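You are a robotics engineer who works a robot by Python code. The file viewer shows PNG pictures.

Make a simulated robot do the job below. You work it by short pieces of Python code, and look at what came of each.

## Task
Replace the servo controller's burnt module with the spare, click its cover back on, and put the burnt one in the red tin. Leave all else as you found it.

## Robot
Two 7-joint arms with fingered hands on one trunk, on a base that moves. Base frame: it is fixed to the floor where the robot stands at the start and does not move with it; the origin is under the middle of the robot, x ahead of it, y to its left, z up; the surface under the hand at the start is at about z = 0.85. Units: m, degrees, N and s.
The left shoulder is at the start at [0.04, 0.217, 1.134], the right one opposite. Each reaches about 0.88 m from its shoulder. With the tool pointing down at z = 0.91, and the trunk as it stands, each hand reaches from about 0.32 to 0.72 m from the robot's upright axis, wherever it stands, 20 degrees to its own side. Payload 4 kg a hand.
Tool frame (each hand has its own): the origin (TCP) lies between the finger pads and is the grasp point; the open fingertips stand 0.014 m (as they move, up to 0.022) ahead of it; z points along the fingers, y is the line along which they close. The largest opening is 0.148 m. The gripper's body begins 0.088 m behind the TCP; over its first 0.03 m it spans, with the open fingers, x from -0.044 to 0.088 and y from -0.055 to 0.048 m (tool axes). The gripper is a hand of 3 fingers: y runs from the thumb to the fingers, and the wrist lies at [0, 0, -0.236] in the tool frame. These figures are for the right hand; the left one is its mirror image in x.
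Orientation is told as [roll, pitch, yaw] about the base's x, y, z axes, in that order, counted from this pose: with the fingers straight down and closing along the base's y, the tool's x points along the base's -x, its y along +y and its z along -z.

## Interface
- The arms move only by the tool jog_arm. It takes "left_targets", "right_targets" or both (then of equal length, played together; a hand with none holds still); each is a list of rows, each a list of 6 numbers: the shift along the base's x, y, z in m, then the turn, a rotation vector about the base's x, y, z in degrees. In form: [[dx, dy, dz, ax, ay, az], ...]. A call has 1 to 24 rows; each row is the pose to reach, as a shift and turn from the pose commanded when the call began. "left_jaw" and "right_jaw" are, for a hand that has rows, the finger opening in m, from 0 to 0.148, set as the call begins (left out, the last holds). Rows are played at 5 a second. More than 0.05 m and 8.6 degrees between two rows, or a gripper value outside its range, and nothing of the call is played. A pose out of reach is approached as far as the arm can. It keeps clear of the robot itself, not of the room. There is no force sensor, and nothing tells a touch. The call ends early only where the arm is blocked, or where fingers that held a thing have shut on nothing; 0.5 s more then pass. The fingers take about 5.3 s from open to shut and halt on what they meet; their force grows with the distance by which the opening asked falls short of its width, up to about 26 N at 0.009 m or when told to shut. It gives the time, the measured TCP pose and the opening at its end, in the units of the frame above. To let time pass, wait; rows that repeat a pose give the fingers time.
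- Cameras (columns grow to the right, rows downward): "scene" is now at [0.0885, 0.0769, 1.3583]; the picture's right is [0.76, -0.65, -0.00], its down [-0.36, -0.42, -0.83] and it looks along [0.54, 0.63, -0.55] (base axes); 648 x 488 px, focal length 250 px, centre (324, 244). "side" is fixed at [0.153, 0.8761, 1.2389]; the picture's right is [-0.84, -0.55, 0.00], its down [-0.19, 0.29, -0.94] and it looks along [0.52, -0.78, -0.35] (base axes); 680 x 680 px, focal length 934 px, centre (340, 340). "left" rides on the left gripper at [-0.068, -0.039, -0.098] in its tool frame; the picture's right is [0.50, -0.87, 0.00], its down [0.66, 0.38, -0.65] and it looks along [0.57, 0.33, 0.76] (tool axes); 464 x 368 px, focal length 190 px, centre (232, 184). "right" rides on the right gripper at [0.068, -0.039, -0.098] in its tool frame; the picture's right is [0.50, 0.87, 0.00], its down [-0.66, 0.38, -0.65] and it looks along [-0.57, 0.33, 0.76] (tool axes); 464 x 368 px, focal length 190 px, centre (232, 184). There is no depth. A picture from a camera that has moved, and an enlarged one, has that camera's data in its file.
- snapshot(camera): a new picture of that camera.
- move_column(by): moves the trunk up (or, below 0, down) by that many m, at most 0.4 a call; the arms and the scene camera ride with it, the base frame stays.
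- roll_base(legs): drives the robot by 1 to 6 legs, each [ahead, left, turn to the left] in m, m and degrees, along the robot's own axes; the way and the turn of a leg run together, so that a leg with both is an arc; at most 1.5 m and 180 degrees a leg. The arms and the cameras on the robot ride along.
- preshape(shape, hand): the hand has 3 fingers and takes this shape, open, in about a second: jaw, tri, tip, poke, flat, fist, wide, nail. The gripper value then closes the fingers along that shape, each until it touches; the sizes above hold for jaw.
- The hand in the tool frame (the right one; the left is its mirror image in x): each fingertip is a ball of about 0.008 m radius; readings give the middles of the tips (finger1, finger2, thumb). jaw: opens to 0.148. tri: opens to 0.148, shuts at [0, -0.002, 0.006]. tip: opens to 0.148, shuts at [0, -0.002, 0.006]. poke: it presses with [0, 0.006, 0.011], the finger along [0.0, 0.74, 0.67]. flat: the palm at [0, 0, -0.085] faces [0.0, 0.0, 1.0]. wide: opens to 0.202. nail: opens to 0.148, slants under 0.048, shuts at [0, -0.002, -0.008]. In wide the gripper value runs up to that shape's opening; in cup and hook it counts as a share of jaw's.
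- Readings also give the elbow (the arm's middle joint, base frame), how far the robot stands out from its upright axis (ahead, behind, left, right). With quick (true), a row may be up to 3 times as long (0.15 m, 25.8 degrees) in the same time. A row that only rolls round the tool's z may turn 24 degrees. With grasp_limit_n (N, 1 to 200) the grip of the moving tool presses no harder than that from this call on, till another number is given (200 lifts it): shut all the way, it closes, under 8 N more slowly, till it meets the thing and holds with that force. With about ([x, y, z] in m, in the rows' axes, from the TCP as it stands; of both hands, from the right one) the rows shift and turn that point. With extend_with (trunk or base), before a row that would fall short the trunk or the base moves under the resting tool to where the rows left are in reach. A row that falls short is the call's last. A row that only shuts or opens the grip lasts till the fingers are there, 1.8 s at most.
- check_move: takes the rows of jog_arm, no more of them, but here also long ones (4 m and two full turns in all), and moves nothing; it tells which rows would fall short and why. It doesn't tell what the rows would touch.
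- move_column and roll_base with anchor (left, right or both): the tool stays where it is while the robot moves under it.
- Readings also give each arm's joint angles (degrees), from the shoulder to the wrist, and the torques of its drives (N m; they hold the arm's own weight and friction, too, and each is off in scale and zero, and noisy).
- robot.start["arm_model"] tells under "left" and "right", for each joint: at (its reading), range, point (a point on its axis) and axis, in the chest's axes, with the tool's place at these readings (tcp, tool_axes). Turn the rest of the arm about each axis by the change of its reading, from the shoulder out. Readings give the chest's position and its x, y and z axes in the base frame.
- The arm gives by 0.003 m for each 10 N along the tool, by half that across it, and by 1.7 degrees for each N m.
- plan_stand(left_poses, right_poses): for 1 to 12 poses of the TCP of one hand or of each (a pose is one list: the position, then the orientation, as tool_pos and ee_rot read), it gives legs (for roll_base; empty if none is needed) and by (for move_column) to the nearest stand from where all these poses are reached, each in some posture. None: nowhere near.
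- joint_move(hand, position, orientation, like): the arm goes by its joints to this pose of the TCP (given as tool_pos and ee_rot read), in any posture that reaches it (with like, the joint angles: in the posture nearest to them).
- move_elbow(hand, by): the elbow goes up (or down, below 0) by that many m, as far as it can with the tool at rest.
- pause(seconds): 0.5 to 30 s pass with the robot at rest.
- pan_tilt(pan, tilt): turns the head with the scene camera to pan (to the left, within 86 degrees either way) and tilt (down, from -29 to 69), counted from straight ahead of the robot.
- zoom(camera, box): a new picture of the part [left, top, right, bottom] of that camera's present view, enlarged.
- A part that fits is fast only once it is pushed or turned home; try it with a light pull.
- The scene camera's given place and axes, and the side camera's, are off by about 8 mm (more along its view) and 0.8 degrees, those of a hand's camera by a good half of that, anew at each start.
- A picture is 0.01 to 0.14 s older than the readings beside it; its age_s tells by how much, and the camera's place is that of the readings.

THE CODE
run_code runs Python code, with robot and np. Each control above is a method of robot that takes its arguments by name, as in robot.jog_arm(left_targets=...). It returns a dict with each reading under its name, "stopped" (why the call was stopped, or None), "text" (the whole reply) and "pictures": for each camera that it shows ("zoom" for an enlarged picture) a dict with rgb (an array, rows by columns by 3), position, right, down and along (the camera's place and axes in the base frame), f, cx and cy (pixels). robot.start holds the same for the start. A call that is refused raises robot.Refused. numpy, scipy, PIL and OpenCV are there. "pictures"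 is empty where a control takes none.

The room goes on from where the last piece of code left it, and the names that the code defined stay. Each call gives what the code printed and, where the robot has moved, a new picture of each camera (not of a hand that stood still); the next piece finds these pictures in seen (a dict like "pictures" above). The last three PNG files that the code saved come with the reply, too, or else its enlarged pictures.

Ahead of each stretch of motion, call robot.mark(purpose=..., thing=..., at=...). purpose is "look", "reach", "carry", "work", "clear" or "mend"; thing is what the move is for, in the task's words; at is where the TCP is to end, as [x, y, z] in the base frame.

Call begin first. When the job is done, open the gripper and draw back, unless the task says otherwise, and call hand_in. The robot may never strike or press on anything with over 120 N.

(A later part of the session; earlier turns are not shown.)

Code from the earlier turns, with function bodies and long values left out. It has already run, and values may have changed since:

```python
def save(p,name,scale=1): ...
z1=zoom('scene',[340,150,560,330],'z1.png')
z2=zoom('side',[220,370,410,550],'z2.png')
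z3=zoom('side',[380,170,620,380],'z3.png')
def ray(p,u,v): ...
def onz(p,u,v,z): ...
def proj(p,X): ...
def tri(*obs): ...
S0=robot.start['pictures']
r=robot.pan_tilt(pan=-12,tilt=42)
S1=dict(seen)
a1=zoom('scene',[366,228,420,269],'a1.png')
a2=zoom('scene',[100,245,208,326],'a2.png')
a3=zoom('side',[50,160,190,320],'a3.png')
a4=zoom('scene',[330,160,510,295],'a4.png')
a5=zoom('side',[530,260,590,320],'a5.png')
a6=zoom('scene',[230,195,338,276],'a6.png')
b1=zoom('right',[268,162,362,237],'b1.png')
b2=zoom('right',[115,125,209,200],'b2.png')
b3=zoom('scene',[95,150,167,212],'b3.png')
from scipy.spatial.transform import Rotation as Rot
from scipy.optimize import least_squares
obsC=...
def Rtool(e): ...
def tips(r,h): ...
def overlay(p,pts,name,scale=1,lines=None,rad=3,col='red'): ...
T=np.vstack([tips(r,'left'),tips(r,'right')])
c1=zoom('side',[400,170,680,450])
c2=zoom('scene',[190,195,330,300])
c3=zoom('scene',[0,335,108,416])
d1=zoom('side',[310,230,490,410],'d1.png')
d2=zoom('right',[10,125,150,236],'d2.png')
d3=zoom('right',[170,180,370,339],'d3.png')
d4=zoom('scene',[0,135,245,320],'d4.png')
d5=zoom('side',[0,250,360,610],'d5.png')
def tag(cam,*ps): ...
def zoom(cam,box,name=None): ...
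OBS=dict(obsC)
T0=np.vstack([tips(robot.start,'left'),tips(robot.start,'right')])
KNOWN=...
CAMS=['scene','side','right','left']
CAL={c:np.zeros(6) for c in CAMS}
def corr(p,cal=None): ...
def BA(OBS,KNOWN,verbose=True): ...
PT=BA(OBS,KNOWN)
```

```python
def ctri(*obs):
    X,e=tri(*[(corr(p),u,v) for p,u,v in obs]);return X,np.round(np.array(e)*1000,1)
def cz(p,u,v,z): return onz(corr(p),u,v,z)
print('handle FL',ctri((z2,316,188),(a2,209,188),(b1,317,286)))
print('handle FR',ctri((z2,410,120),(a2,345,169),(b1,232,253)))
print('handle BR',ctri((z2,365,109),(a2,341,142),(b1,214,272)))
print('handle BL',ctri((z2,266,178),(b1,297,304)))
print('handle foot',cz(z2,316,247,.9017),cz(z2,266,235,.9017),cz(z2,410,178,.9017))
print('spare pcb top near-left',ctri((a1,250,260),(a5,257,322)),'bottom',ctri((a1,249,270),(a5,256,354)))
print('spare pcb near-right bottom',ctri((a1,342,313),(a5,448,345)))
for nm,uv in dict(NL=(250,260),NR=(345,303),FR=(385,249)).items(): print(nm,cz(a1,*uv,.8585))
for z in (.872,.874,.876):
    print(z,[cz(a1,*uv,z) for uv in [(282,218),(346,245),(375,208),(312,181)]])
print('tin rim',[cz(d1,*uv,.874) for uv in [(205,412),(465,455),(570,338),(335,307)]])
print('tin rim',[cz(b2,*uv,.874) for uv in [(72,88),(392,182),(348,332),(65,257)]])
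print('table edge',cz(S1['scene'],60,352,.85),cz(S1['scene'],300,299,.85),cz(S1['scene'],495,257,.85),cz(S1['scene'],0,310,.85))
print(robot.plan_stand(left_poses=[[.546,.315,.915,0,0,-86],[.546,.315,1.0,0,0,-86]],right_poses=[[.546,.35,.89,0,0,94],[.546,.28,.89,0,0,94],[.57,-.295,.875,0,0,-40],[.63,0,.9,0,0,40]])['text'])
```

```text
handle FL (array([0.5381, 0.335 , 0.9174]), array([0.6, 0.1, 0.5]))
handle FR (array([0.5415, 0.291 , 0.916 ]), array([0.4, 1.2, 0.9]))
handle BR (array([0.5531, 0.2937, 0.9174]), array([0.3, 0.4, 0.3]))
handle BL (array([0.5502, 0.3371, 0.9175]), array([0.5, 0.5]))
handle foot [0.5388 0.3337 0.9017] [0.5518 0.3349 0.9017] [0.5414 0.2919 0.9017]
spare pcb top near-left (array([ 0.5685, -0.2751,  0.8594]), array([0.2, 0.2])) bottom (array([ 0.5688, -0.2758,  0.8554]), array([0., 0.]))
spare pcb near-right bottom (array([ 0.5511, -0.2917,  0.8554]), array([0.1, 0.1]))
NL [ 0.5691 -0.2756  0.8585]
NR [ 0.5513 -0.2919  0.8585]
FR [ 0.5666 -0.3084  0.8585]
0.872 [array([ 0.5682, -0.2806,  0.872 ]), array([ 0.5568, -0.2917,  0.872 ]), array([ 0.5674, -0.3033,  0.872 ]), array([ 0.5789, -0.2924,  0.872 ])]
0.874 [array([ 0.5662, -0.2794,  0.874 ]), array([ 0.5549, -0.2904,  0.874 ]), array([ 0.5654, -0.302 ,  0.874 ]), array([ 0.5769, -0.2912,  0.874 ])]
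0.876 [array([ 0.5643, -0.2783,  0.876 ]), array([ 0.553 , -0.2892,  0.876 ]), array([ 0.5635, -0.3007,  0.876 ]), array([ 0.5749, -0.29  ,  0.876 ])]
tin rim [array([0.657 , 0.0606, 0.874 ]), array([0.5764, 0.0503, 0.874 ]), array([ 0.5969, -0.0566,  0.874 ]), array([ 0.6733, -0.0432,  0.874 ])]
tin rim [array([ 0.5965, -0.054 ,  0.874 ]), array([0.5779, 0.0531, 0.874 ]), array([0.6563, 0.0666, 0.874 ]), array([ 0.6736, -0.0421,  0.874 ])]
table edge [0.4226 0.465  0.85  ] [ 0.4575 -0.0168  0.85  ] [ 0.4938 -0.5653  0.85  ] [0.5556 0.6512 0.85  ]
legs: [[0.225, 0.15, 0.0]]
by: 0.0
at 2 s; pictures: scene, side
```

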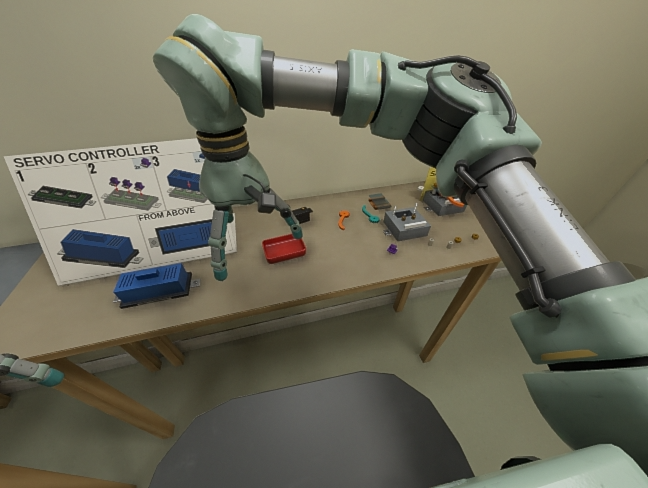

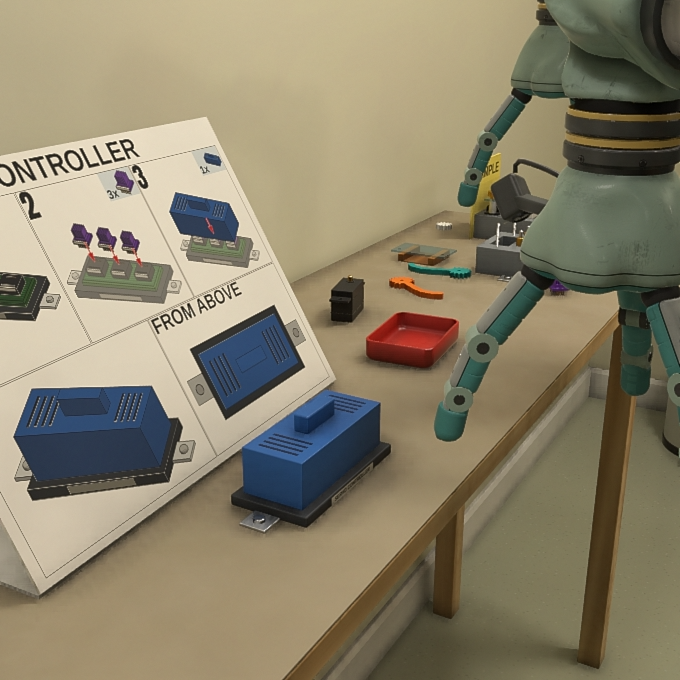

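```python
AM=robot.start['arm_model']
def fk(h,q):
    m=AM[h];R=np.eye(3);t=np.zeros(3);pts=[]
    for i in range(7):
        a=np.array(m['axis'][i]);a=a/np.linalg.norm(a);p=np.array(m['point'][i])
        pts.append(R@p+t)
        Ri=Rot.from_rotvec(a*np.radians(q[i]-m['at'][i])).as_matrix()
        t=R@(p-Ri@p)+t;R=R@Ri
    return R@np.array(m['tcp'])+t,R@np.array(m['tool_axes']).T,np.array(pts)
def ik(h,pos,yaw,stand,q0):
    x,y,hd,z=stand;Rb=Rot.from_euler('z',hd,degrees=True).as_matrix()
    P=Rb.T@(np.array(pos)-[x,y,z]);Rt=Rb.T@Rtool([0,0,yaw])
    rg=np.array(AM[h]['range']);q0=np.clip(q0,rg[:,0]+4,rg[:,1]-4)
    def f(q):
        p,R,_=fk(h,q);return np.r_[(p-P)*1000,Rot.from_matrix(R@Rt.T).as_rotvec()*300,(q-q0)*.02]
    s=least_squares(f,q0,bounds=(rg[:,0]+3,rg[:,1]-3),max_nfev=60)
    return s.x,np.linalg.norm(s.fun[:6]),Rb@fk(h,s.x)[2][3]+[x,y,z]
for st in [(0.12,0.2,0,1.134),(0.14,0.2,0,1.134),(0.10,0.2,12,1.134)]:
    print(st)
    for h,pos,yaws in [('right',[.546,.35,.895],[-26,4,34,94]),('right',[.567,-.291,.872],[103,133,163,223]),('right',[.625,.005,.9],[4,94]),('left',[.546,.315,.92],[-86,-26,34,94]),('left',[.5,.55,1.0],[-86,-26,34])]:
        for yw in yaws:
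            q0=np.array(AM[h]['at']);q0[6]+= -yw if h=='right' else yw
            q,e,el=ik(h,pos,yw,st,q0);print(' ',h,pos,yw,np.round(q),round(e,1),np.round(el,2))
print(cz(S1['scene'],300,382,.3),cz(S1['scene'],300,382,.4),cz(S1['scene'],300,382,.6))
```

```text
(0.12, 0.2, 0, 1.134)
  right [0.546, 0.35, 0.895] -26 [  89.  -10.  -89.   79. -127.  111.  169.] 0.0 [0.51 0.07 1.13]
  right [0.546, 0.35, 0.895] 4 [  91.  -10.  -92.   79. -122.  107.  141.] 0.0 [0.51 0.07 1.14]
  right [0.546, 0.35, 0.895] 34 [  91.  -10.  -92.   79. -122.  107.  111.] 0.0 [0.51 0.07 1.14]
  right [0.546, 0.35, 0.895] 94 [  91.  -10.  -92.   79. -122.  107.   51.] 0.0 [0.51 0.07 1.14]
  right [0.567, -0.291, 0.872] 103 [  96.   72. -103.   92. -119.   99.  -24.] 0.0 [ 0.3  -0.36  1.14]
  right [0.567, -0.291, 0.872] 133 [  96.   72. -103.   92. -119.   99.  -54.] 0.0 [ 0.3  -0.36  1.14]
  right [0.567, -0.291, 0.872] 163 [  96.   72. -103.   92. -119.   99.  -84.] 0.0 [ 0.3  -0.36  1.14]
  right [0.567, -0.291, 0.872] 223 [  96.   72. -103.   92. -119.   99. -144.] 0.0 [ 0.3  -0.36  1.14]
  right [0.625, 0.005, 0.9] 4 [  94.   38.  -97.   99. -120.  104.  114.] 0.0 [ 0.46 -0.22  1.15]
  right [0.625, 0.005, 0.9] 94 [  94.   38.  -97.   99. -120.  104.   24.] 0.0 [ 0.46 -0.22  1.15]
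  left [0.546, 0.315, 0.92] -86 [ -63.  144.   60.  121.  -98.   75. -120.] 40.8 [0.44 0.61 1.26]
  left [0.546, 0.315, 0.92] -26 [-63. 144.  60. 121. -98.  75. -60.] 40.8 [0.44 0.61 1.26]
  left [0.546, 0.315, 0.92] 34 [-63. 144.  60. 121. -98.  75.  -0.] 40.7 [0.44 0.61 1.26]
  left [0.546, 0.315, 0.92] 94 [-63. 144.  60. 121. -98.  75.  60.] 40.8 [0.44 0.61 1.26]
  left [0.5, 0.55, 1.0] -86 [ -39.  117.   44.  120. -101.   98. -160.] 0.0 [0.29 0.73 1.27]
  left [0.5, 0.55, 1.0] -26 [ -39.  117.   44.  119. -101.   98. -100.] 0.0 [0.29 0.73 1.27]
  left [0.5, 0.55, 1.0] 34 [ -39.  117.   44.  120. -101.   98.  -40.] 0.0 [0.29 0.73 1.27]
(0.14, 0.2, 0, 1.134)
  right [0.546, 0.35, 0.895] -26 [  85.  -10.  -84.   84. -136.  118.  169.] 0.0 [0.53 0.07 1.11]
  right [0.546, 0.35, 0.895] 4 [  90.  -10.  -92.   84. -123.  107.  145.] 0.0 [0.53 0.07 1.14]
  right [0.546, 0.35, 0.895] 34 [  90.  -10.  -92.   84. -123.  107.  115.] 0.0 [0.53 0.07 1.14]
  right [0.546, 0.35, 0.895] 94 [  90.  -10.  -92.   84. -123.  107.   55.] 0.0 [0.53 0.07 1.14]
  right [0.567, -0.291, 0.872] 103 [  96.   75. -103.   97. -120.  100.  -22.] 0.0 [ 0.3  -0.36  1.14]
  right [0.567, -0.291, 0.872] 133 [  96.   75. -103.   97. -120.  100.  -52.] 0.0 [ 0.3  -0.36  1.14]
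  right [0.567, -0.291, 0.872] 163 [  96.   75. -103.   97. -120.  100.  -82.] 0.0 [ 0.3  -0.36  1.14]
  right [0.567, -0.291, 0.872] 223 [  96.   75. -103.   97. -120.  100. -142.] 0.0 [ 0.3  -0.36  1.14]
  right [0.625, 0.005, 0.9] 4 [  94.   40.  -96.  104. -120.  104.  117.] 0.0 [ 0.47 -0.23  1.15]
  right [0.625, 0.005, 0.9] 94 [  94.   40.  -96.  104. -120.  104.   27.] 0.0 [ 0.47 -0.23  1.15]
  left [0.546, 0.315, 0.92] -86 [ -63.  144.   60.  124. -100.   75. -117.] 36.0 [0.46 0.61 1.26]
  left [0.546, 0.315, 0.92] -26 [ -63.  144.   60.  124. -100.   75.  -57.] 36.0 [0.46 0.61 1.26]
  left [0.546, 0.315, 0.92] 34 [ -63.  144.   60.  124. -100.   75.    3.] 36.0 [0.46 0.61 1.26]
  left [0.546, 0.315, 0.92] 94 [ -63.  144.   60.  124. -100.   75.   63.] 36.0 [0.46 0.61 1.26]
  left [0.5, 0.55, 1.0] -86 [ -36.  115.   43.  124. -101.   99. -158.] 0.0 [0.29 0.74 1.26]
  left [0.5, 0.55, 1.0] -26 [ -36.  115.   43.  123. -101.   99.  -98.] 0.0 [0.29 0.74 1.26]
  left [0.5, 0.55, 1.0] 34 [ -36.  115.   43.  124. -101.   99.  -38.] 0.0 [0.29 0.74 1.26]
(0.1, 0.2, 12, 1.134)
  right [0.546, 0.35, 0.895] -26 [  83.    4.  -82.   87. -138.  121.  169.] 0.0 [0.54 0.07 1.1 ]
  right [0.546, 0.35, 0.895] 4 [  90.    4.  -91.   87. -124.  108.  146.] 0.0 [0.54 0.07 1.14]
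  right [0.546, 0.35, 0.895] 34 [  90.    4.  -91.   87. -124.  108.  116.] 0.0 [0.54 0.07 1.14]
  right [0.546, 0.35, 0.895] 94 [  90.    4.  -91.   87. -124.  108.   56.] 0.0 [0.54 0.07 1.14]
  right [0.567, -0.291, 0.872] 103 [  95.   88. -101.   96. -122.  103.  -26.] 0.0 [ 0.3  -0.35  1.13]
  right [0.567, -0.291, 0.872] 133 [  95.   88. -101.   96. -122.  103.  -56.] 0.0 [ 0.3  -0.35  1.13]
  right [0.567, -0.291, 0.872] 163 [  95.   88. -101.   96. -122.  103.  -86.] 0.0 [ 0.3  -0.35  1.13]
  right [0.567, -0.291, 0.872] 223 [  95.   88. -101.   96. -122.  103. -146.] 0.0 [ 0.3  -0.35  1.13]
  right [0.625, 0.005, 0.9] 4 [  95.   54.  -97.  105. -121.  104.  116.] 0.0 [ 0.47 -0.23  1.15]
  right [0.625, 0.005, 0.9] 94 [  95.   54.  -97.  105. -121.  104.   26.] 0.0 [ 0.47 -0.23  1.15]
  left [0.546, 0.315, 0.92] -86 [ -63.  144.   63.  120.  -96.   68. -130.] 119.4 [0.33 0.66 1.27]
  left [0.546, 0.315, 0.92] -26 [-63. 144.  63. 120. -96.  68. -70.] 119.3 [0.33 0.66 1.27]
  left [0.546, 0.315, 0.92] 34 [-63. 144.  63. 120. -96.  68. -10.] 119.3 [0.33 0.66 1.27]
  left [0.546, 0.315, 0.92] 94 [-63. 144.  63. 120. -96.  68.  50.] 119.3 [0.33 0.66 1.27]
  left [0.5, 0.55, 1.0] -86 [ -54.  135.   56.  106.  -95.   92. -165.] 0.0 [0.27 0.7  1.29]
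  left [0.5, 0.55, 1.0] -26 [ -54.  135.   56.  106.  -95.   92. -105.] 0.0 [0.27 0.7  1.29]
  left [0.5, 0.55, 1.0] 34 [-54. 135.  56. 106. -95.  92. -45.] 0.0 [0.27 0.7  1.29]
[0.4671 0.0154 0.3   ] [0.4327 0.0136 0.4   ] [0.3638 0.0099 0.6   ]
at 2 s; pictures: none, as the robot has not moved
```

```python
for z in (.5,.6,.7,.8,.85,.9):
    print(z,[np.round(cz(S0['scene'],*uv,z)[:2],3) for uv in [(323,446),(347,431),(383,432),(448,486)]],[np.round(cz(S1['scene'],*uv,z)[:2],3) for uv in [(156,472),(181,432),(212,404),(365,371),(392,373),(422,391)]])
for q0 in ([80,40,-90,100,-110,110,0],[40,70,-30,120,-110,110,0],[0,80,0,120,-110,110,0]):
    for pos in ([.546,.315,.92],[.5,.55,1.0]):
      for yw in (-86,94):
        q,e,el=ik('left',pos,yw,(0.12,0.2,0,1.134),np.array(q0,float));print(pos,yw,np.round(q),round(e,1),np.round(el,2))
print(robot.check_move(left_targets=[[.546-.12-.291,.315-.2-.394,-0.02,0,0,-86],[.546-.12-.291,.315-.2-.394,-0.085,0,0,-86]])['text'])
print(robot.check_move(left_targets=[[.546-.12-.291,.315-.2-.394,-0.02,0,0,94],[.546-.12-.291,.315-.2-.394,-0.085,0,0,94]])['text'])
save(S0['left'],'l.png',2)
```

```text
0.5 [array([0.241, 0.278]), array([0.317, 0.261]), array([0.396, 0.192]), array([0.431, 0.013])] [array([0.26 , 0.391]), array([0.334, 0.347]), array([0.388, 0.273]), array([ 0.391, -0.197]), array([ 0.369, -0.28 ]), array([ 0.302, -0.35 ])]
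0.6 [array([0.222, 0.254]), array([0.289, 0.239]), array([0.358, 0.179]), array([0.39 , 0.021])] [array([0.242, 0.344]), array([0.307, 0.306]), array([0.355, 0.24 ]), array([ 0.357, -0.175]), array([ 0.338, -0.248]), array([ 0.279, -0.309])]
0.7 [array([0.202, 0.231]), array([0.261, 0.218]), array([0.321, 0.165]), array([0.348, 0.028])] [array([0.224, 0.297]), array([0.281, 0.264]), array([0.322, 0.207]), array([ 0.324, -0.152]), array([ 0.307, -0.215]), array([ 0.256, -0.268])]
0.8 [array([0.183, 0.207]), array([0.232, 0.196]), array([0.283, 0.152]), array([0.306, 0.036])] [array([0.206, 0.251]), array([0.254, 0.223]), array([0.288, 0.175]), array([ 0.29 , -0.129]), array([ 0.276, -0.182]), array([ 0.233, -0.227])]
0.85 [array([0.173, 0.196]), array([0.218, 0.186]), array([0.265, 0.145]), array([0.286, 0.039])] [array([0.197, 0.227]), array([0.24 , 0.202]), array([0.272, 0.158]), array([ 0.274, -0.117]), array([ 0.261, -0.166]), array([ 0.222, -0.207])]
0.9 [array([0.163, 0.184]), array([0.204, 0.175]), array([0.246, 0.138]), array([0.265, 0.043])] [array([0.188, 0.204]), array([0.227, 0.181]), array([0.255, 0.142]), array([ 0.257, -0.106]), array([ 0.245, -0.15 ]), array([ 0.21 , -0.186])]
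[0.546, 0.315, 0.92] -86 [ 102.   32. -103.  115. -112.   96. -124.] 0.0 [0.48 0.58 1.2 ]
[0.546, 0.315, 0.92] 94 [  88.   32.  -83.  115. -129.  118.   47.] 0.0 [0.48 0.58 1.13]
[0.5, 0.55, 1.0] -86 [ 117.   69. -103.  120. -115.  117. -165.] 0.0 [0.3  0.74 1.2 ]
[0.5, 0.55, 1.0] 94 [ 102.   69.  -85.  120. -123.  127.   10.] 0.0 [0.31 0.74 1.17]
[0.546, 0.315, 0.92] -86 [  91.   33.  -87.  115. -125.  113. -131.] 0.0 [0.48 0.59 1.14]
[0.546, 0.315, 0.92] 94 [  77.   30.  -69.  115. -146.  137.   34.] 0.0 [0.48 0.57 1.07]
[0.5, 0.55, 1.0] -86 [ 103.   69.  -87.  120. -122.  126. -169.] 0.1 [0.31 0.74 1.18]
[0.5, 0.55, 1.0] 94 [  82.   67.  -59.  120. -139.  146.   -1.] 0.0 [0.32 0.74 1.13]
[0.546, 0.315, 0.92] -86 [  75.   29.  -59.   97. -161.  161.  169.] 96.8 [0.48 0.57 1.06]
[0.546, 0.315, 0.92] 94 [  74.   29.  -65.  115. -153.  145.   28.] 0.0 [0.48 0.57 1.06]
[0.5, 0.55, 1.0] -86 [ -63.  111.   80.  107. -121.  132.  169.] 68.5 [0.3  0.74 1.2 ]
[0.5, 0.55, 1.0] 94 [-31. 122.  32. 120. -94.  89.  21.] 0.0 [0.28 0.72 1.3 ]
left hand would fall short: row 1, 2 (row 1: joint 1, 2 at its end (1 is at the shoulder); short by 0.018 m and 5.0 degrees; the last pose is in reach with the trunk moved by 0.15 m; with extend_with the robot looks for a place from which the rows are in reach)
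left fingertips at the last pose, as now bent (base frame): [[0.472, 0.046, 0.913], [0.462, 0.188, 0.913], [0.345, 0.109, 0.913]]
left hand would fall short: row 1, 2 (row 1: joint 2 at its end (1 is at the shoulder); short by 0.019 m and 6.0 degrees; the last pose is in reach with the trunk moved by 0.15 m; with extend_with the robot looks for a place from which the rows are in reach)
left fingertips at the last pose, as now bent (base frame): [[0.38, 0.182, 0.913], [0.39, 0.041, 0.913], [0.508, 0.12, 0.913]]
at 2 s; pictures: scene, side, l.png
```

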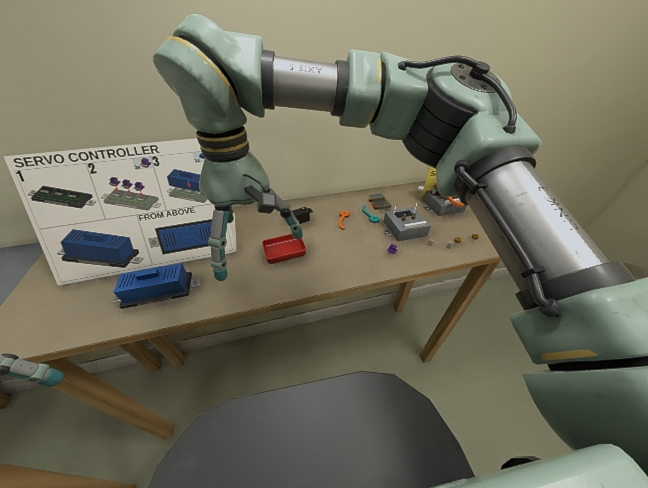

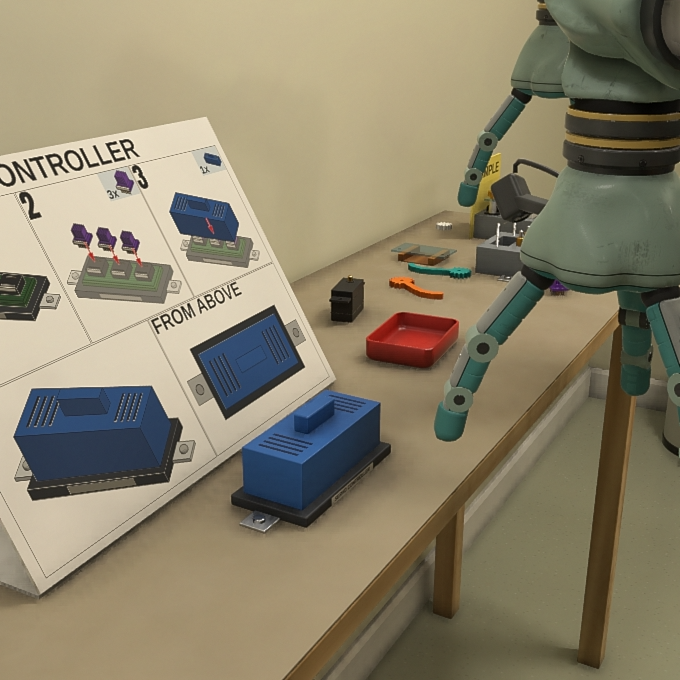

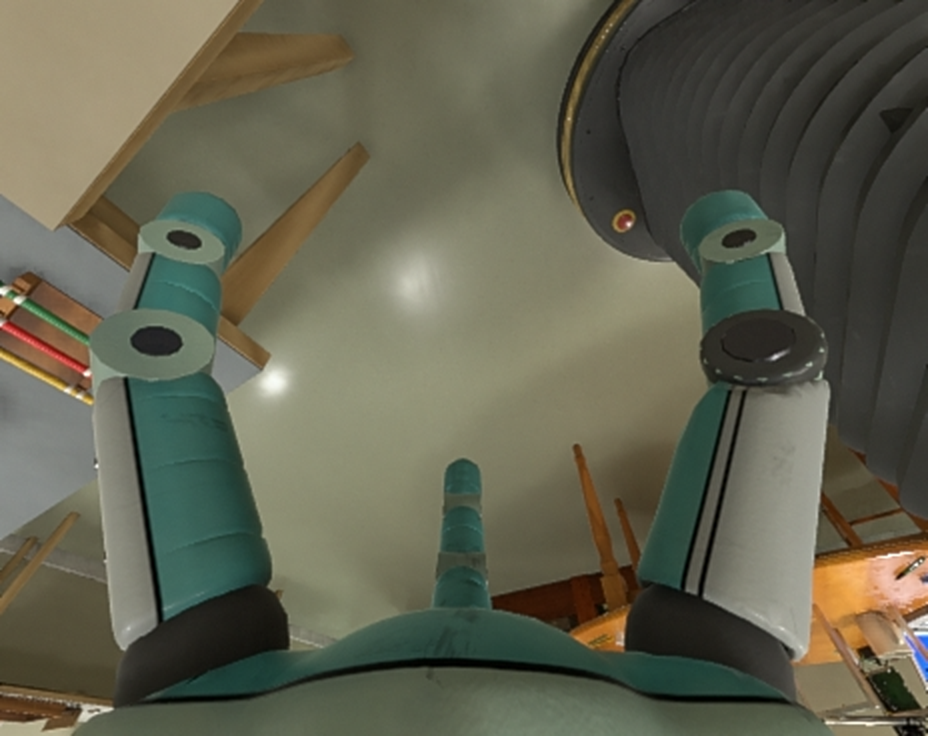

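```python
st=(0.112,0.192,0,1.134)
rp=np.array(r['right_tool_pos'])+[.11,.19,0]
def rel(P,yaw): return list(np.array(P)-rp)+[0,0,yaw]
print(robot.check_move(right_targets=[rel([.546,.35,.96],94),rel([.546,.35,.89],94),rel([.546,.35,.96],94),rel([.55,0,.97],150),rel([.567,-.291,.95],223),rel([.567,-.291,.872],223)])['text'])
print(robot.check_move(right_targets=[rel([.546,.35,.96],4),rel([.546,.35,.89],4),rel([.546,.35,.96],4),rel([.55,0,.97],60),rel([.567,-.291,.95],133),rel([.567,-.291,.872],133)])['text'])
q1,e,el=ik('left',[.54,.315,.985],-86,st,np.array([105,32,-98,115,-112,105,-124.]));print(q1,e,el)
q0=np.array(r['left_joint angles'])
for s in np.linspace(0,1,11):
    p,R,pts=fk('left',q0+(q1-q0)*s);print(np.round(p+[st[0],st[1],st[3]],3),np.round(R[:,2],2),np.round(pts[3]+[st[0],st[1],st[3]],2),np.round(pts[5]+[st[0],st[1],st[3]],2))
print(ctri((S0['scene'],247,291),(S0['left'],135,178)))
```

```text
every row is in reach
right fingertips at the last pose, as now bent (base frame): [[0.535, -0.465, 0.868], [0.431, -0.562, 0.868], [0.4, -0.423, 0.868]]
every row is in reach
right fingertips at the last pose, as now bent (base frame): [[0.474, -0.563, 0.868], [0.377, -0.459, 0.868], [0.515, -0.427, 0.868]]
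[ 106.9521   33.2908  -96.564   113.0164 -108.954   105.4164 -130.7469] 0.0012548093260912592 [0.4564 0.5814 1.2274]
[0.397 0.582 1.007] [ 0.01  0.   -1.  ] [0.19 0.76 1.2 ] [0.4  0.58 1.24]
[0.4   0.58  0.987] [ 0.02 -0.12 -0.99] [0.18 0.77 1.16] [0.4  0.61 1.22]
[0.41  0.563 0.967] [ 0.02 -0.25 -0.97] [0.18 0.77 1.12] [0.4  0.62 1.2 ]
[0.428 0.534 0.951] [ 0.02 -0.36 -0.93] [0.2  0.76 1.08] [0.42 0.62 1.17]
[0.449 0.495 0.943] [-0.01 -0.44 -0.9 ] [0.24 0.75 1.05] [0.45 0.6  1.15]
[0.469 0.45  0.941] [-0.05 -0.48 -0.87] [0.28 0.73 1.04] [0.48 0.56 1.15]
[0.486 0.405 0.946] [-0.09 -0.48 -0.87] [0.33 0.71 1.05] [0.51 0.52 1.15]
[0.5   0.364 0.953] [-0.12 -0.42 -0.9 ] [0.38 0.68 1.07] [0.53 0.46 1.17]
[0.511 0.333 0.962] [-0.12 -0.32 -0.94] [0.42 0.65 1.11] [0.54 0.41 1.18]
[0.523 0.316 0.971] [-0.08 -0.18 -0.98] [0.45 0.62 1.17] [0.54 0.36 1.2 ]
[0.54  0.315 0.985] [-0. -0. -1.] [0.46 0.58 1.23] [0.54 0.31 1.22]
(array([0.2476, 0.6475, 0.8065]), array([4.1, 4.1]))
at 2 s; pictures: scene, side
```

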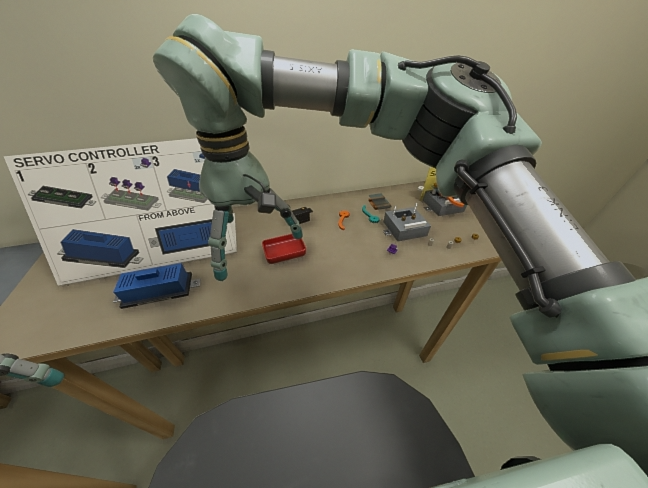

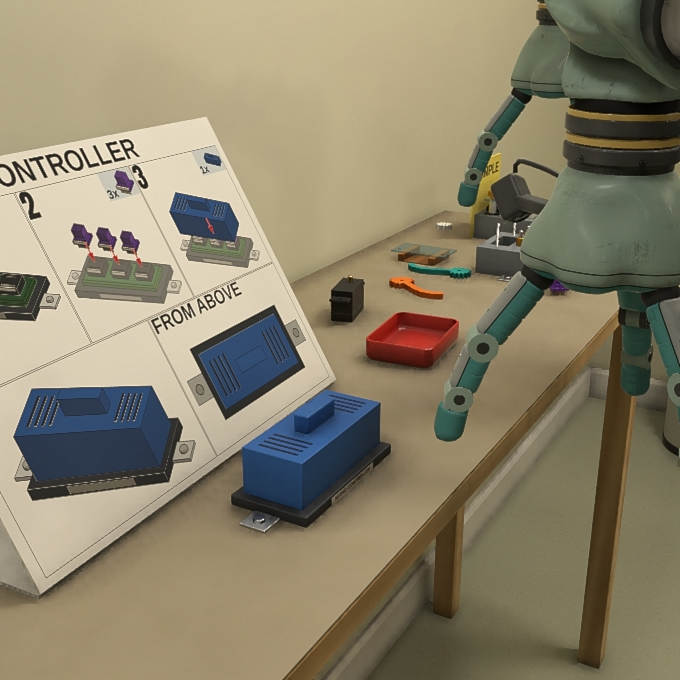

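```python
def brief(r,hs=('left','right')):
    print('t',r['t'],'stopped',r['stopped'])
    for h in hs:
        print(h,r[h+'_tool_pos'],r[h+'_ee_rot'],'gap',r[h+'_finger_gap'],'tips',r[h+'_fingertips'])
        print('   q',r[h+'_joint angles'],'tau',r[h+'_joint torques'],'elbow',r[h+'_elbow'])
    print('base',r['robot x, y, heading'],'chest',r['chest position'])
robot.mark(purpose='reach',thing="servo controller's cover",at=[.401,.584,1.002])
r=robot.roll_base(legs=[[.11,.19,0]],anchor='right');brief(r)
robot.mark(purpose='look',thing="servo controller's cover",at=r['left_tool_pos'])
r=robot.pan_tilt(pan=-10,tilt=48)
```

```text
t 7.0 stopped None
left [0.403, 0.584, 1.004] [-0.1, 0.1, 0.2] gap 0.1479 tips [[-0.0715, 0.0424, 0.0059], [0.0701, 0.0406, 0.0062], [0.0002, -0.0818, 0.0058]]
   q [-14.2, 98.6, 32.2, 132.7, -112.5, 119.8, -83.5] tau [6.75, 12.27, 4.81, -2.27, 0.15, 0.14, 0.01] elbow [0.1934, 0.7635, 1.1962]
right [0.4491, 0.0554, 1.0612] [-0.1, 0.2, -0.2] gap 0.1481 tips [[0.0702, 0.0409, 0.0057], [-0.0717, 0.041, 0.0064], [-0.0003, -0.0814, 0.0061]]
   q [109.0, 36.4, -77.4, 127.5, -105.4, 122.5, 142.8] tau [12.87, -0.78, 5.32, -2.83, -0.12, 0.02, -0.02] elbow [0.4399, -0.2219, 1.243]
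base [0.1099, 0.1906, -0.3] chest [0.1144, 0.1915, 1.1328]
at 8 s; pictures: scene, left, side
```

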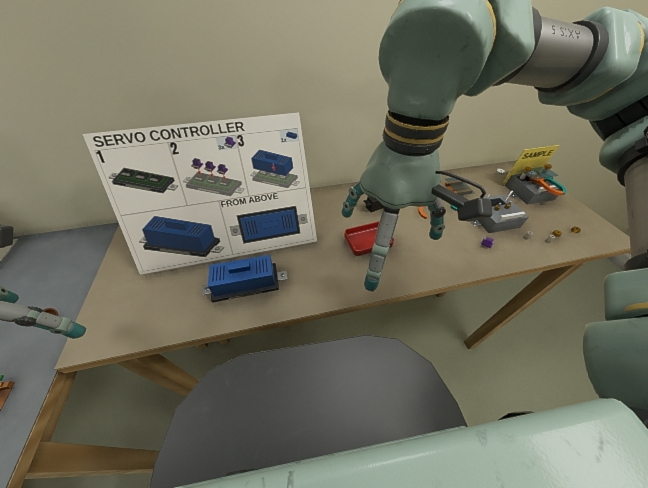

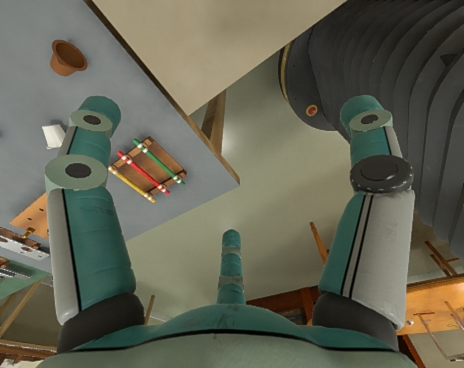

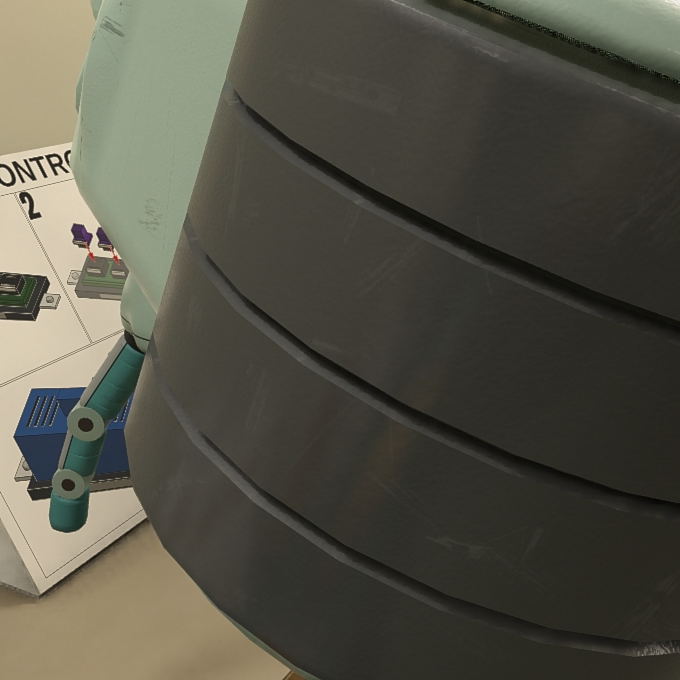

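```python
def grab_seen():
    out={}
    for k,p in seen.items():
        p=dict(p);p['cam']=k;out[k]=p
    return out
S2=grab_seen(); r2=r
e1=zoom('scene',[195,240,303,321]);overlay(corr(e1),[PT[k] for k in('FL','FR','BL','BR','screwR')],'e1.png')
e2=zoom('scene',[460,215,514,256]);overlay(corr(e2),[PT[k] for k in('pin1','pin5','gscrew')],'e2.png')
T2=np.vstack([tips(r,'left'),tips(r,'right')])
e3=zoom('scene',[305,180,465,300]);overlay(corr(e3),list(T2)+[PT['P_BR']],'e3.png')
```

```text
at 8 s; pictures: e1.png, e2.png, e3.png
```

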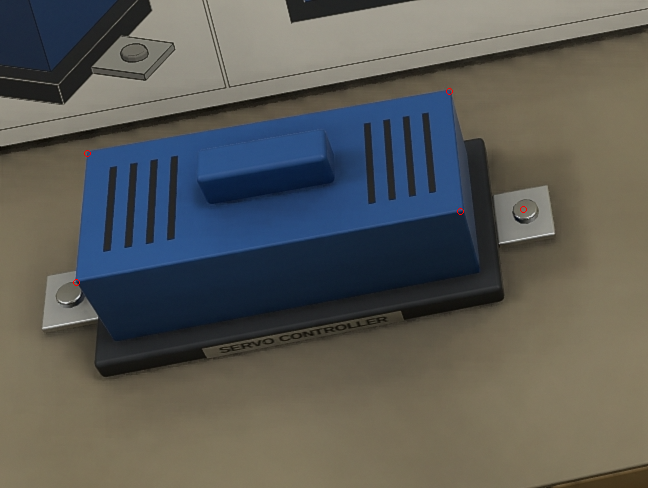

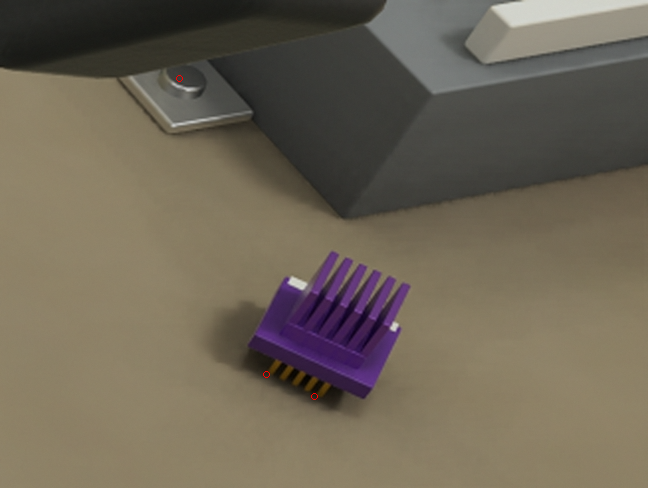

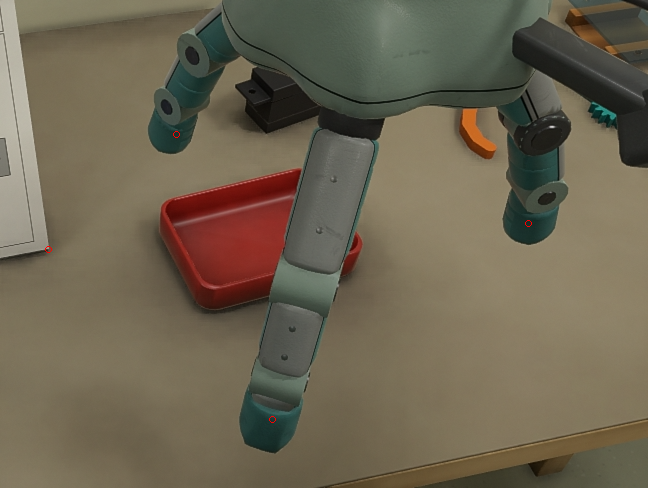

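```python
st=(0.1144,0.1915,-0.3,1.1328)
q1,e,el=ik('left',[.525,.325,1.035],-86,st,np.array([108,34,-90,115,-110,110,-128.]));print(q1,e,el)
q0=np.array(r['left_joint angles'])
tl=np.array(r['left_fingertips'])
low=min((fk('left',q0+(q1-q0)*s)[0]+tl@fk('left',q0+(q1-q0)*s)[1].T)[:,2].min()+st[3] for s in np.linspace(0,1,21))
print('lowest tip',low)
assert low>0.925
robot.mark(purpose='reach',thing="servo controller's cover",at=[.5504,.3145,.918])
r=robot.joint_move(hand='left',position=[.525,.325,1.035],orientation=[0,0,-86],like=list(q1));brief(r)
```

```text
[ 110.748    35.6191  -91.1928  114.3545 -107.3141  113.6104 -134.0103] 0.0011792861737045686 [0.4463 0.5919 1.2465]
lowest tip 0.9252363903827855
t 13.7 stopped None
left [0.5257, 0.3256, 1.0344] [-0.1, 0.1, -85.9] gap 0.1479 tips [[-0.0715, 0.0424, 0.0059], [0.0701, 0.0406, 0.0062], [0.0002, -0.0818, 0.0058]]
   q [111.7, 35.2, -91.6, 114.7, -106.7, 113.2, -133.4] tau [16.32, -1.06, 6.04, -1.96, 0.37, 0.18, 0.06] elbow [0.4434, 0.5887, 1.2501]
right [0.4488, 0.0535, 1.0597] [-0.1, 0.2, -0.1] gap 0.1481 tips [[0.0702, 0.0409, 0.0057], [-0.0717, 0.041, 0.0064], [-0.0003, -0.0814, 0.0061]]
   q [109.4, 36.3, -77.5, 127.6, -105.0, 122.3, 143.0] tau [12.74, -0.35, 5.16, -2.57, -0.19, 0.06, -0.1] elbow [0.4411, -0.2173, 1.2436]
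base [0.1099, 0.1905, -0.3] chest [0.1152, 0.19, 1.1338]
at 14 s; pictures: scene, left, side
```

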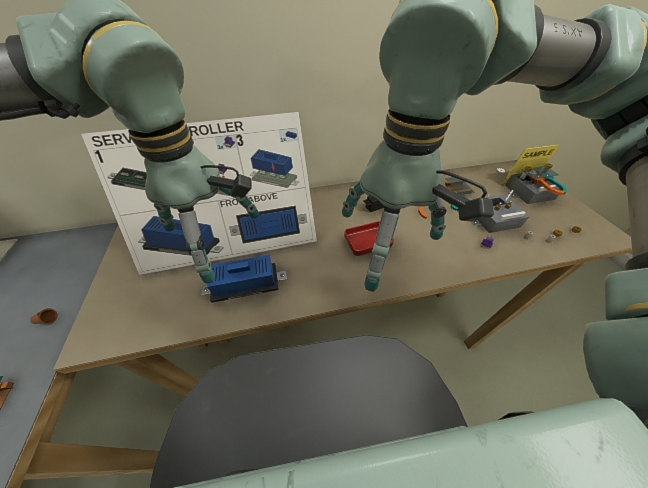

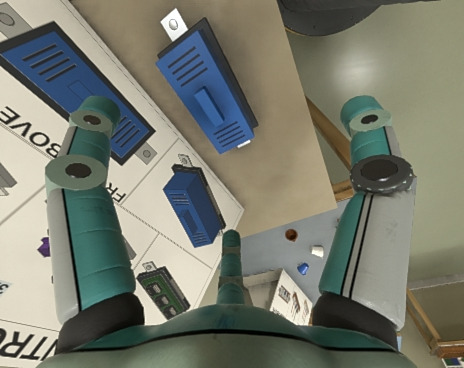

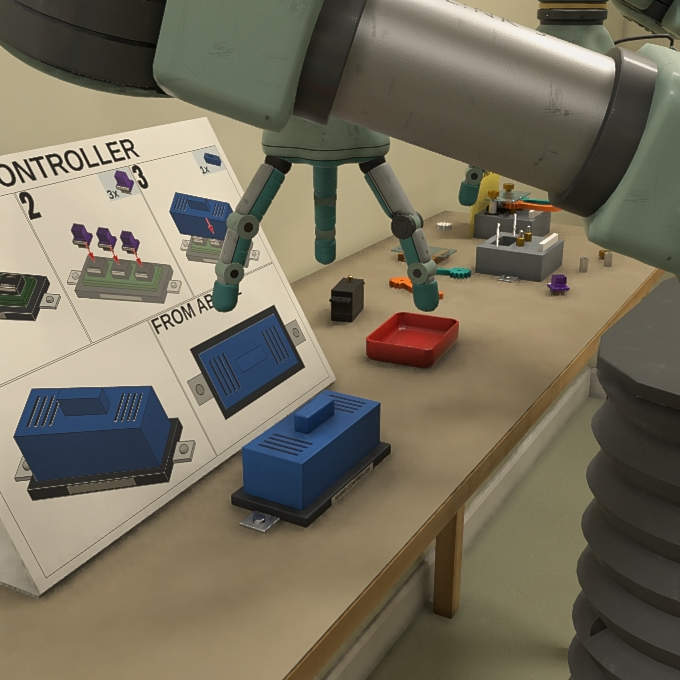

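```python
S3=grab_seen(); r3=r
T3=np.vstack([tips(r,'left'),tips(r,'right')])
f1=zoom('left',[105,0,310,162]);overlay(corr(f1),[PT[k] for k in('FL','FR','BL','BR','screwR')],'f1.png',2)
f2=zoom('side',[530,256,586,312],'f2.png')
f3=zoom('side',[200,140,450,390]);overlay(corr(f3),list(T3),'f3.png')
```

```text
at 14 s; pictures: f1.png, f2.png, f3.png
```

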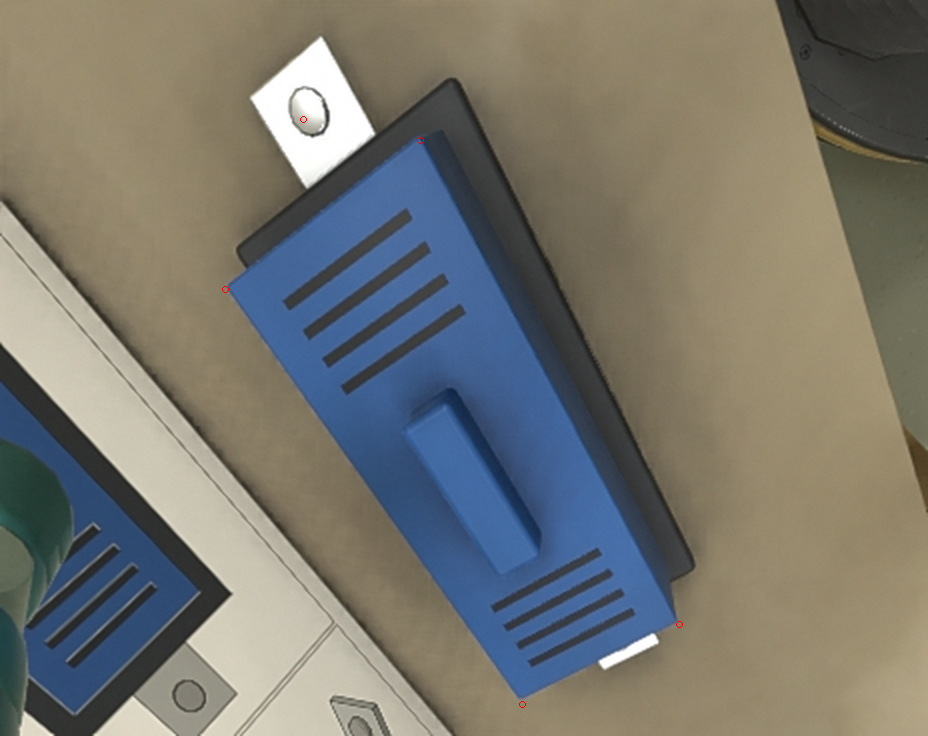

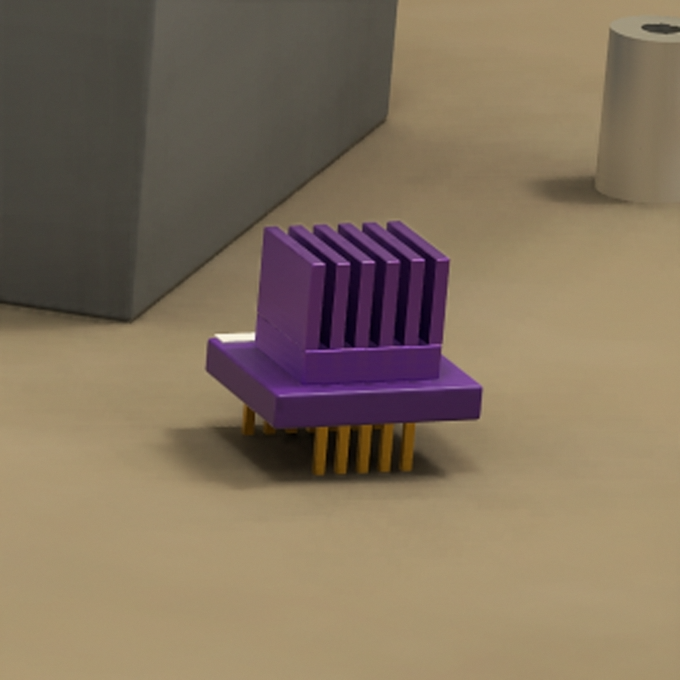

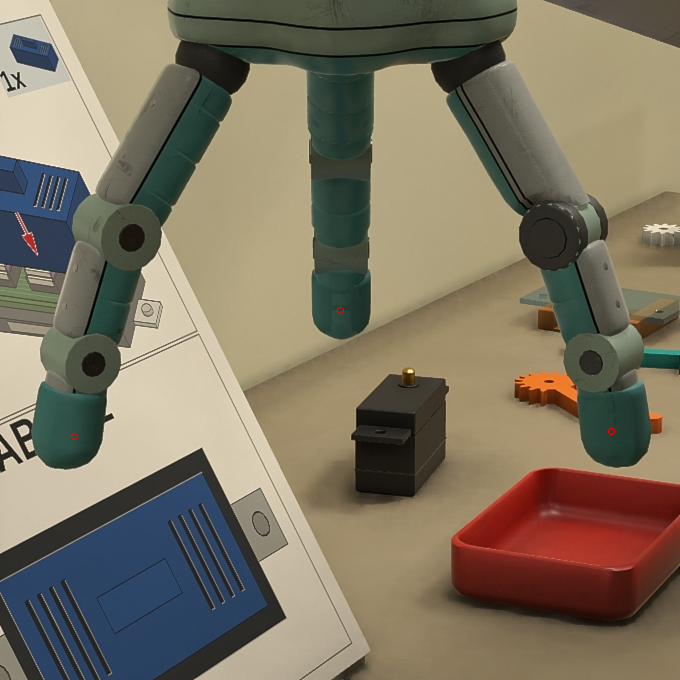

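```python
OBS['FR']=[o for o in OBS['FR'] if o[0] is not z1]
OBS['s2']=[o for o in OBS['s2'] if o[0] is not d4]
for k,uv in dict(FL=(678,621),FR=(420,138),BL=(522,698),BR=(227,286),screwR=(307,111)).items(): OBS[k].append((f1,uv[0]/2,uv[1]/2))
for k,uv in dict(FL=(77,282),FR=(461,210),BL=(88,153),BR=(450,91),screwR=(526,209)).items(): OBS[k].append((e1,*uv))
OBS['fa_l'].append((f1,189/2,696/2))
OBS['gscrew'].append((e2,185,79));OBS['pin1']+=[(e2,271,373),(f2,319,472)];OBS['pin5']+=[(e2,321,396),(f2,407,469)]
OBS['gcorner']=[(a1,379,160),(e2,346,218),(f2,131,320)]
OBS['pcbNL']=[(a1,250,260),(e2,254,334),(f2,277,393)]
OBS['pcbNR']=[(a1,345,303),(e2,372,388),(f2,482,386)]
OBS['pcbFL']=[(e2,288,276),(f2,208,338)]
OBS['pcbFR']=[(e2,404,326),(a1,385,249)]
OBS['hsFL']=[(a1,312,181),(e2,332,251),(f2,265,228)]
OBS['hsFR']=[(a1,375,208),(e2,411,285),(f2,400,222)]
OBS['hsNL']=[(a1,282,218),(e2,305,294),(f2,313,264)]
OBS['hsNR']=[(a1,346,245),(e2,386,330),(f2,449,259)]
KNOWN+=[(f3,72,437,T3[1],.001),(f3,341,311,T3[0],.001),(f3,612,433,T3[2],.001)]
PT=BA(OBS,KNOWN,False)
for c in CAMS: print(c,CAL[c][:3]*1000,np.degrees(CAL[c][3:]))
for k in PT:
    if k[:2] in('FL','FR','BL','BR','pc','hs','pi','gc','sc'): print(k,PT[k])
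CC=np.mean([PT[k] for k in('FL','FR','BL','BR')],0)
ax=PT['FL']+PT['BL']-PT['FR']-PT['BR'];cyaw=np.degrees(np.arctan2(-ax[0],ax[1]));print(CC,cyaw)
CMD={'left':np.array([.525,.325,1.035,-86.]),'right':np.array([.449,.0535,1.060,0.])}
def path(h,wps,vmax=.035,wmax=8.,n=None,blend=0.03):
    # polyline through wps (x,y,z,yaw), corners rounded, eased at both ends
    P=[CMD[h].copy()]+[np.array(w,float) for w in wps]
    pts=[P[0]]
    for i in range(1,len(P)-1):
        a,b,c=P[i-1],P[i],P[i+1]
        la=np.linalg.norm((b-a)[:3]);lc=np.linalg.norm((c-b)[:3])
        s=b+(a-b)*min(.5,blend/max(la,1e-6));e=b+(c-b)*min(.5,blend/max(lc,1e-6))
        pts+=[(1-t)**2*s+2*t*(1-t)*b+t*t*e for t in np.linspace(0,1,9)]
    pts=np.array(pts+[P[-1]]);d=np.diff(pts,axis=0)
    L=np.r_[0,np.cumsum(np.maximum(np.linalg.norm(d[:,:3],axis=1)/vmax,np.abs(d[:,3])/wmax)+1e-9)]
    def prof(n):
        w=np.minimum(1,np.minimum(np.arange(1,n+1),np.arange(n,0,-1))/2.5);return w
    if n is None:
        n=1
        while prof(n).sum()<L[-1]: n+=1
    s=np.cumsum(prof(n));s=s/s[-1]*L[-1]
    return np.stack([np.interp(s,L,pts[:,k]) for k in range(4)],1)
def rows(h,Q): return [[*map(float,(q-CMD[h])[:3]),0.,0.,float(q[3]-CMD[h][3])] for q in Q]
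def play(Qs,jaws={},**kw):
    global r
    args={h+'_targets':rows(h,Q) for h,Q in Qs.items()}
    args.update({h+'_jaw':j for h,j in jaws.items() if j is not None})
    r=robot.jog_arm(**args,**kw)
    if r['stopped']: print('STOPPED',r['text'])
    else:
        for h,Q in Qs.items(): CMD[h]=np.array(Q[-1],float)
    return r
def go(h,wps,jaw=None,vmax=.035,wmax=8.,n=None,blend=.03,**kw):
    return play({h:path(h,wps,vmax,wmax,n,blend)},{h:jaw},**kw)
ex=np.array([np.cos(np.radians(cyaw)),np.sin(np.radians(cyaw)),0]);ey=np.array([-ex[1],ex[0],0])
G=CC+ex*.0045
go('left',[[G[0],G[1],.99,cyaw-90],[G[0],G[1],.95,cyaw-90]],jaw=.045,n=12);brief(r,['left'])
```

```text
scene [-10.7835   5.4652  -7.32  ] [-0.5351 -0.6212 -0.7141]
side [ 3.0655  8.2178 -9.0235] [-0.2453 -0.1311  0.1033]
right [-2.0789 -6.733   3.3781] [-0.3345  0.0547 -0.2472]
left [ 2.2261  1.3601 -2.9604] [-0.2519 -0.1227 -0.2346]
FL [0.5141 0.376  0.9012]
FR [0.5229 0.2479 0.9012]
BL [0.5689 0.3798 0.9015]
BR [0.5774 0.2512 0.9015]
screwR [0.5524 0.23   0.8555]
pin1 [ 0.564  -0.2823  0.8498]
pin5 [ 0.5564 -0.2891  0.8497]
gcorner [ 0.6037 -0.3253  0.8502]
pcbNL [ 0.5669 -0.2748  0.8605]
pcbNR [ 0.5494 -0.2912  0.86  ]
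pcbFL [ 0.5819 -0.2924  0.8599]
pcbFR [ 0.5631 -0.3067  0.8617]
hsFL [ 0.576  -0.2914  0.8741]
hsFR [ 0.5644 -0.3021  0.8741]
hsNL [ 0.5656 -0.2791  0.8742]
hsNR [ 0.554  -0.2902  0.874 ]
[0.5458 0.3137 0.9013] 3.8445952112825985
t 16.6 stopped None
left [0.5504, 0.315, 0.949] [-0.1, 0.1, -85.9] gap 0.0445 tips [[-0.0265, 0.0155, 0.0057], [0.0263, 0.0151, 0.0065], [0.001, -0.0302, 0.0057]]
   q [102.3, 33.2, -95.9, 113.4, -113.6, 105.1, -129.6] tau [16.27, -0.11, 5.91, -1.05, 0.19, -0.03, 0.09] elbow [0.4609, 0.5796, 1.197]
base [0.1099, 0.1905, -0.3] chest [0.1154, 0.1899, 1.1338]
at 17 s; pictures: scene, left, side
```

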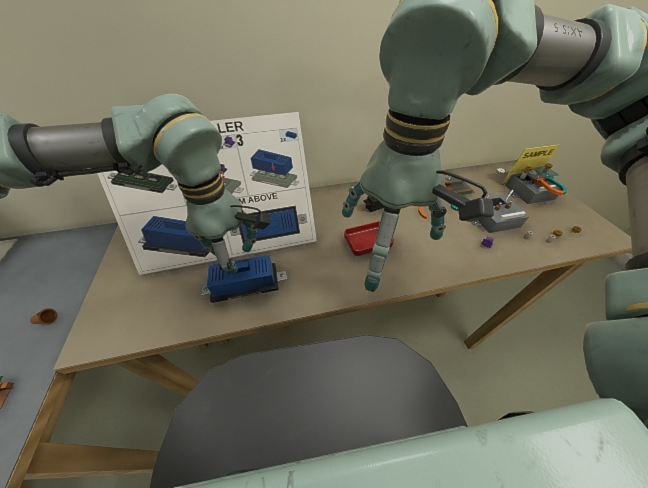

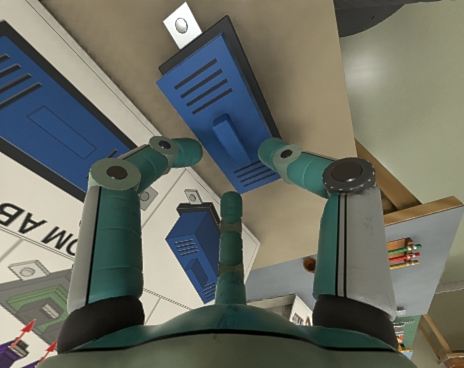

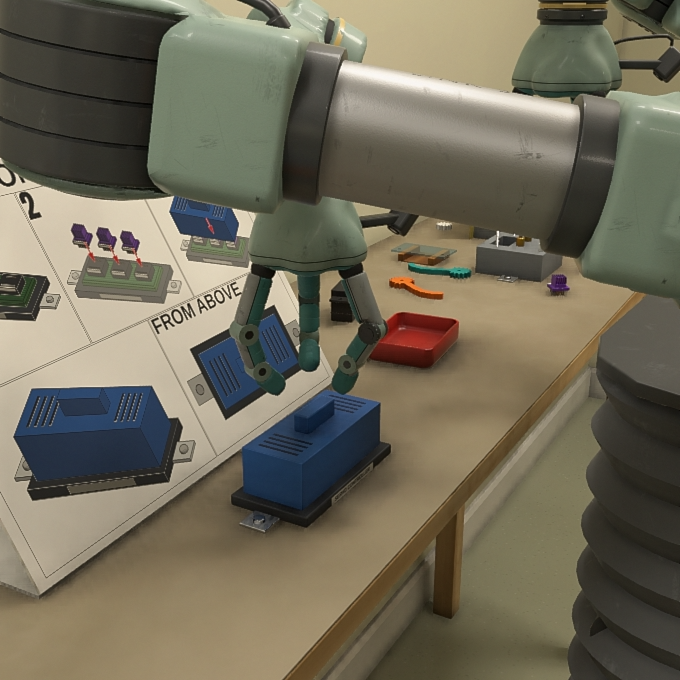

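```python
r4=r;T4=tips(r,'left')
def boxlines(c,hx,hy,z0,z1,ex=ex,ey=ey):
    V=[[np.array([c[0],c[1],z])+a*hx*ex+b*hy*ey for a,b in((-1,-1),(1,-1),(1,1),(-1,1))] for z in(z0,z1)]
    return [(V[k][i],V[k][(i+1)%4]) for k in(0,1) for i in range(4)]+[(V[0][i],V[1][i]) for i in range(4)]
HL=boxlines(CC,.006,.022,.9013,.9173)
g1=zoom('left',[110,0,360,198]);overlay(corr(g1),[PT[k] for k in('FL','FR','BL','BR','screwR')]+list(T4),'g1.png',2,HL)
g2=zoom('side',[225,310,395,480]);overlay(corr(g2),list(T4),'g2.png',1,HL)
```

```text
at 17 s; pictures: g1.png, g2.png
```

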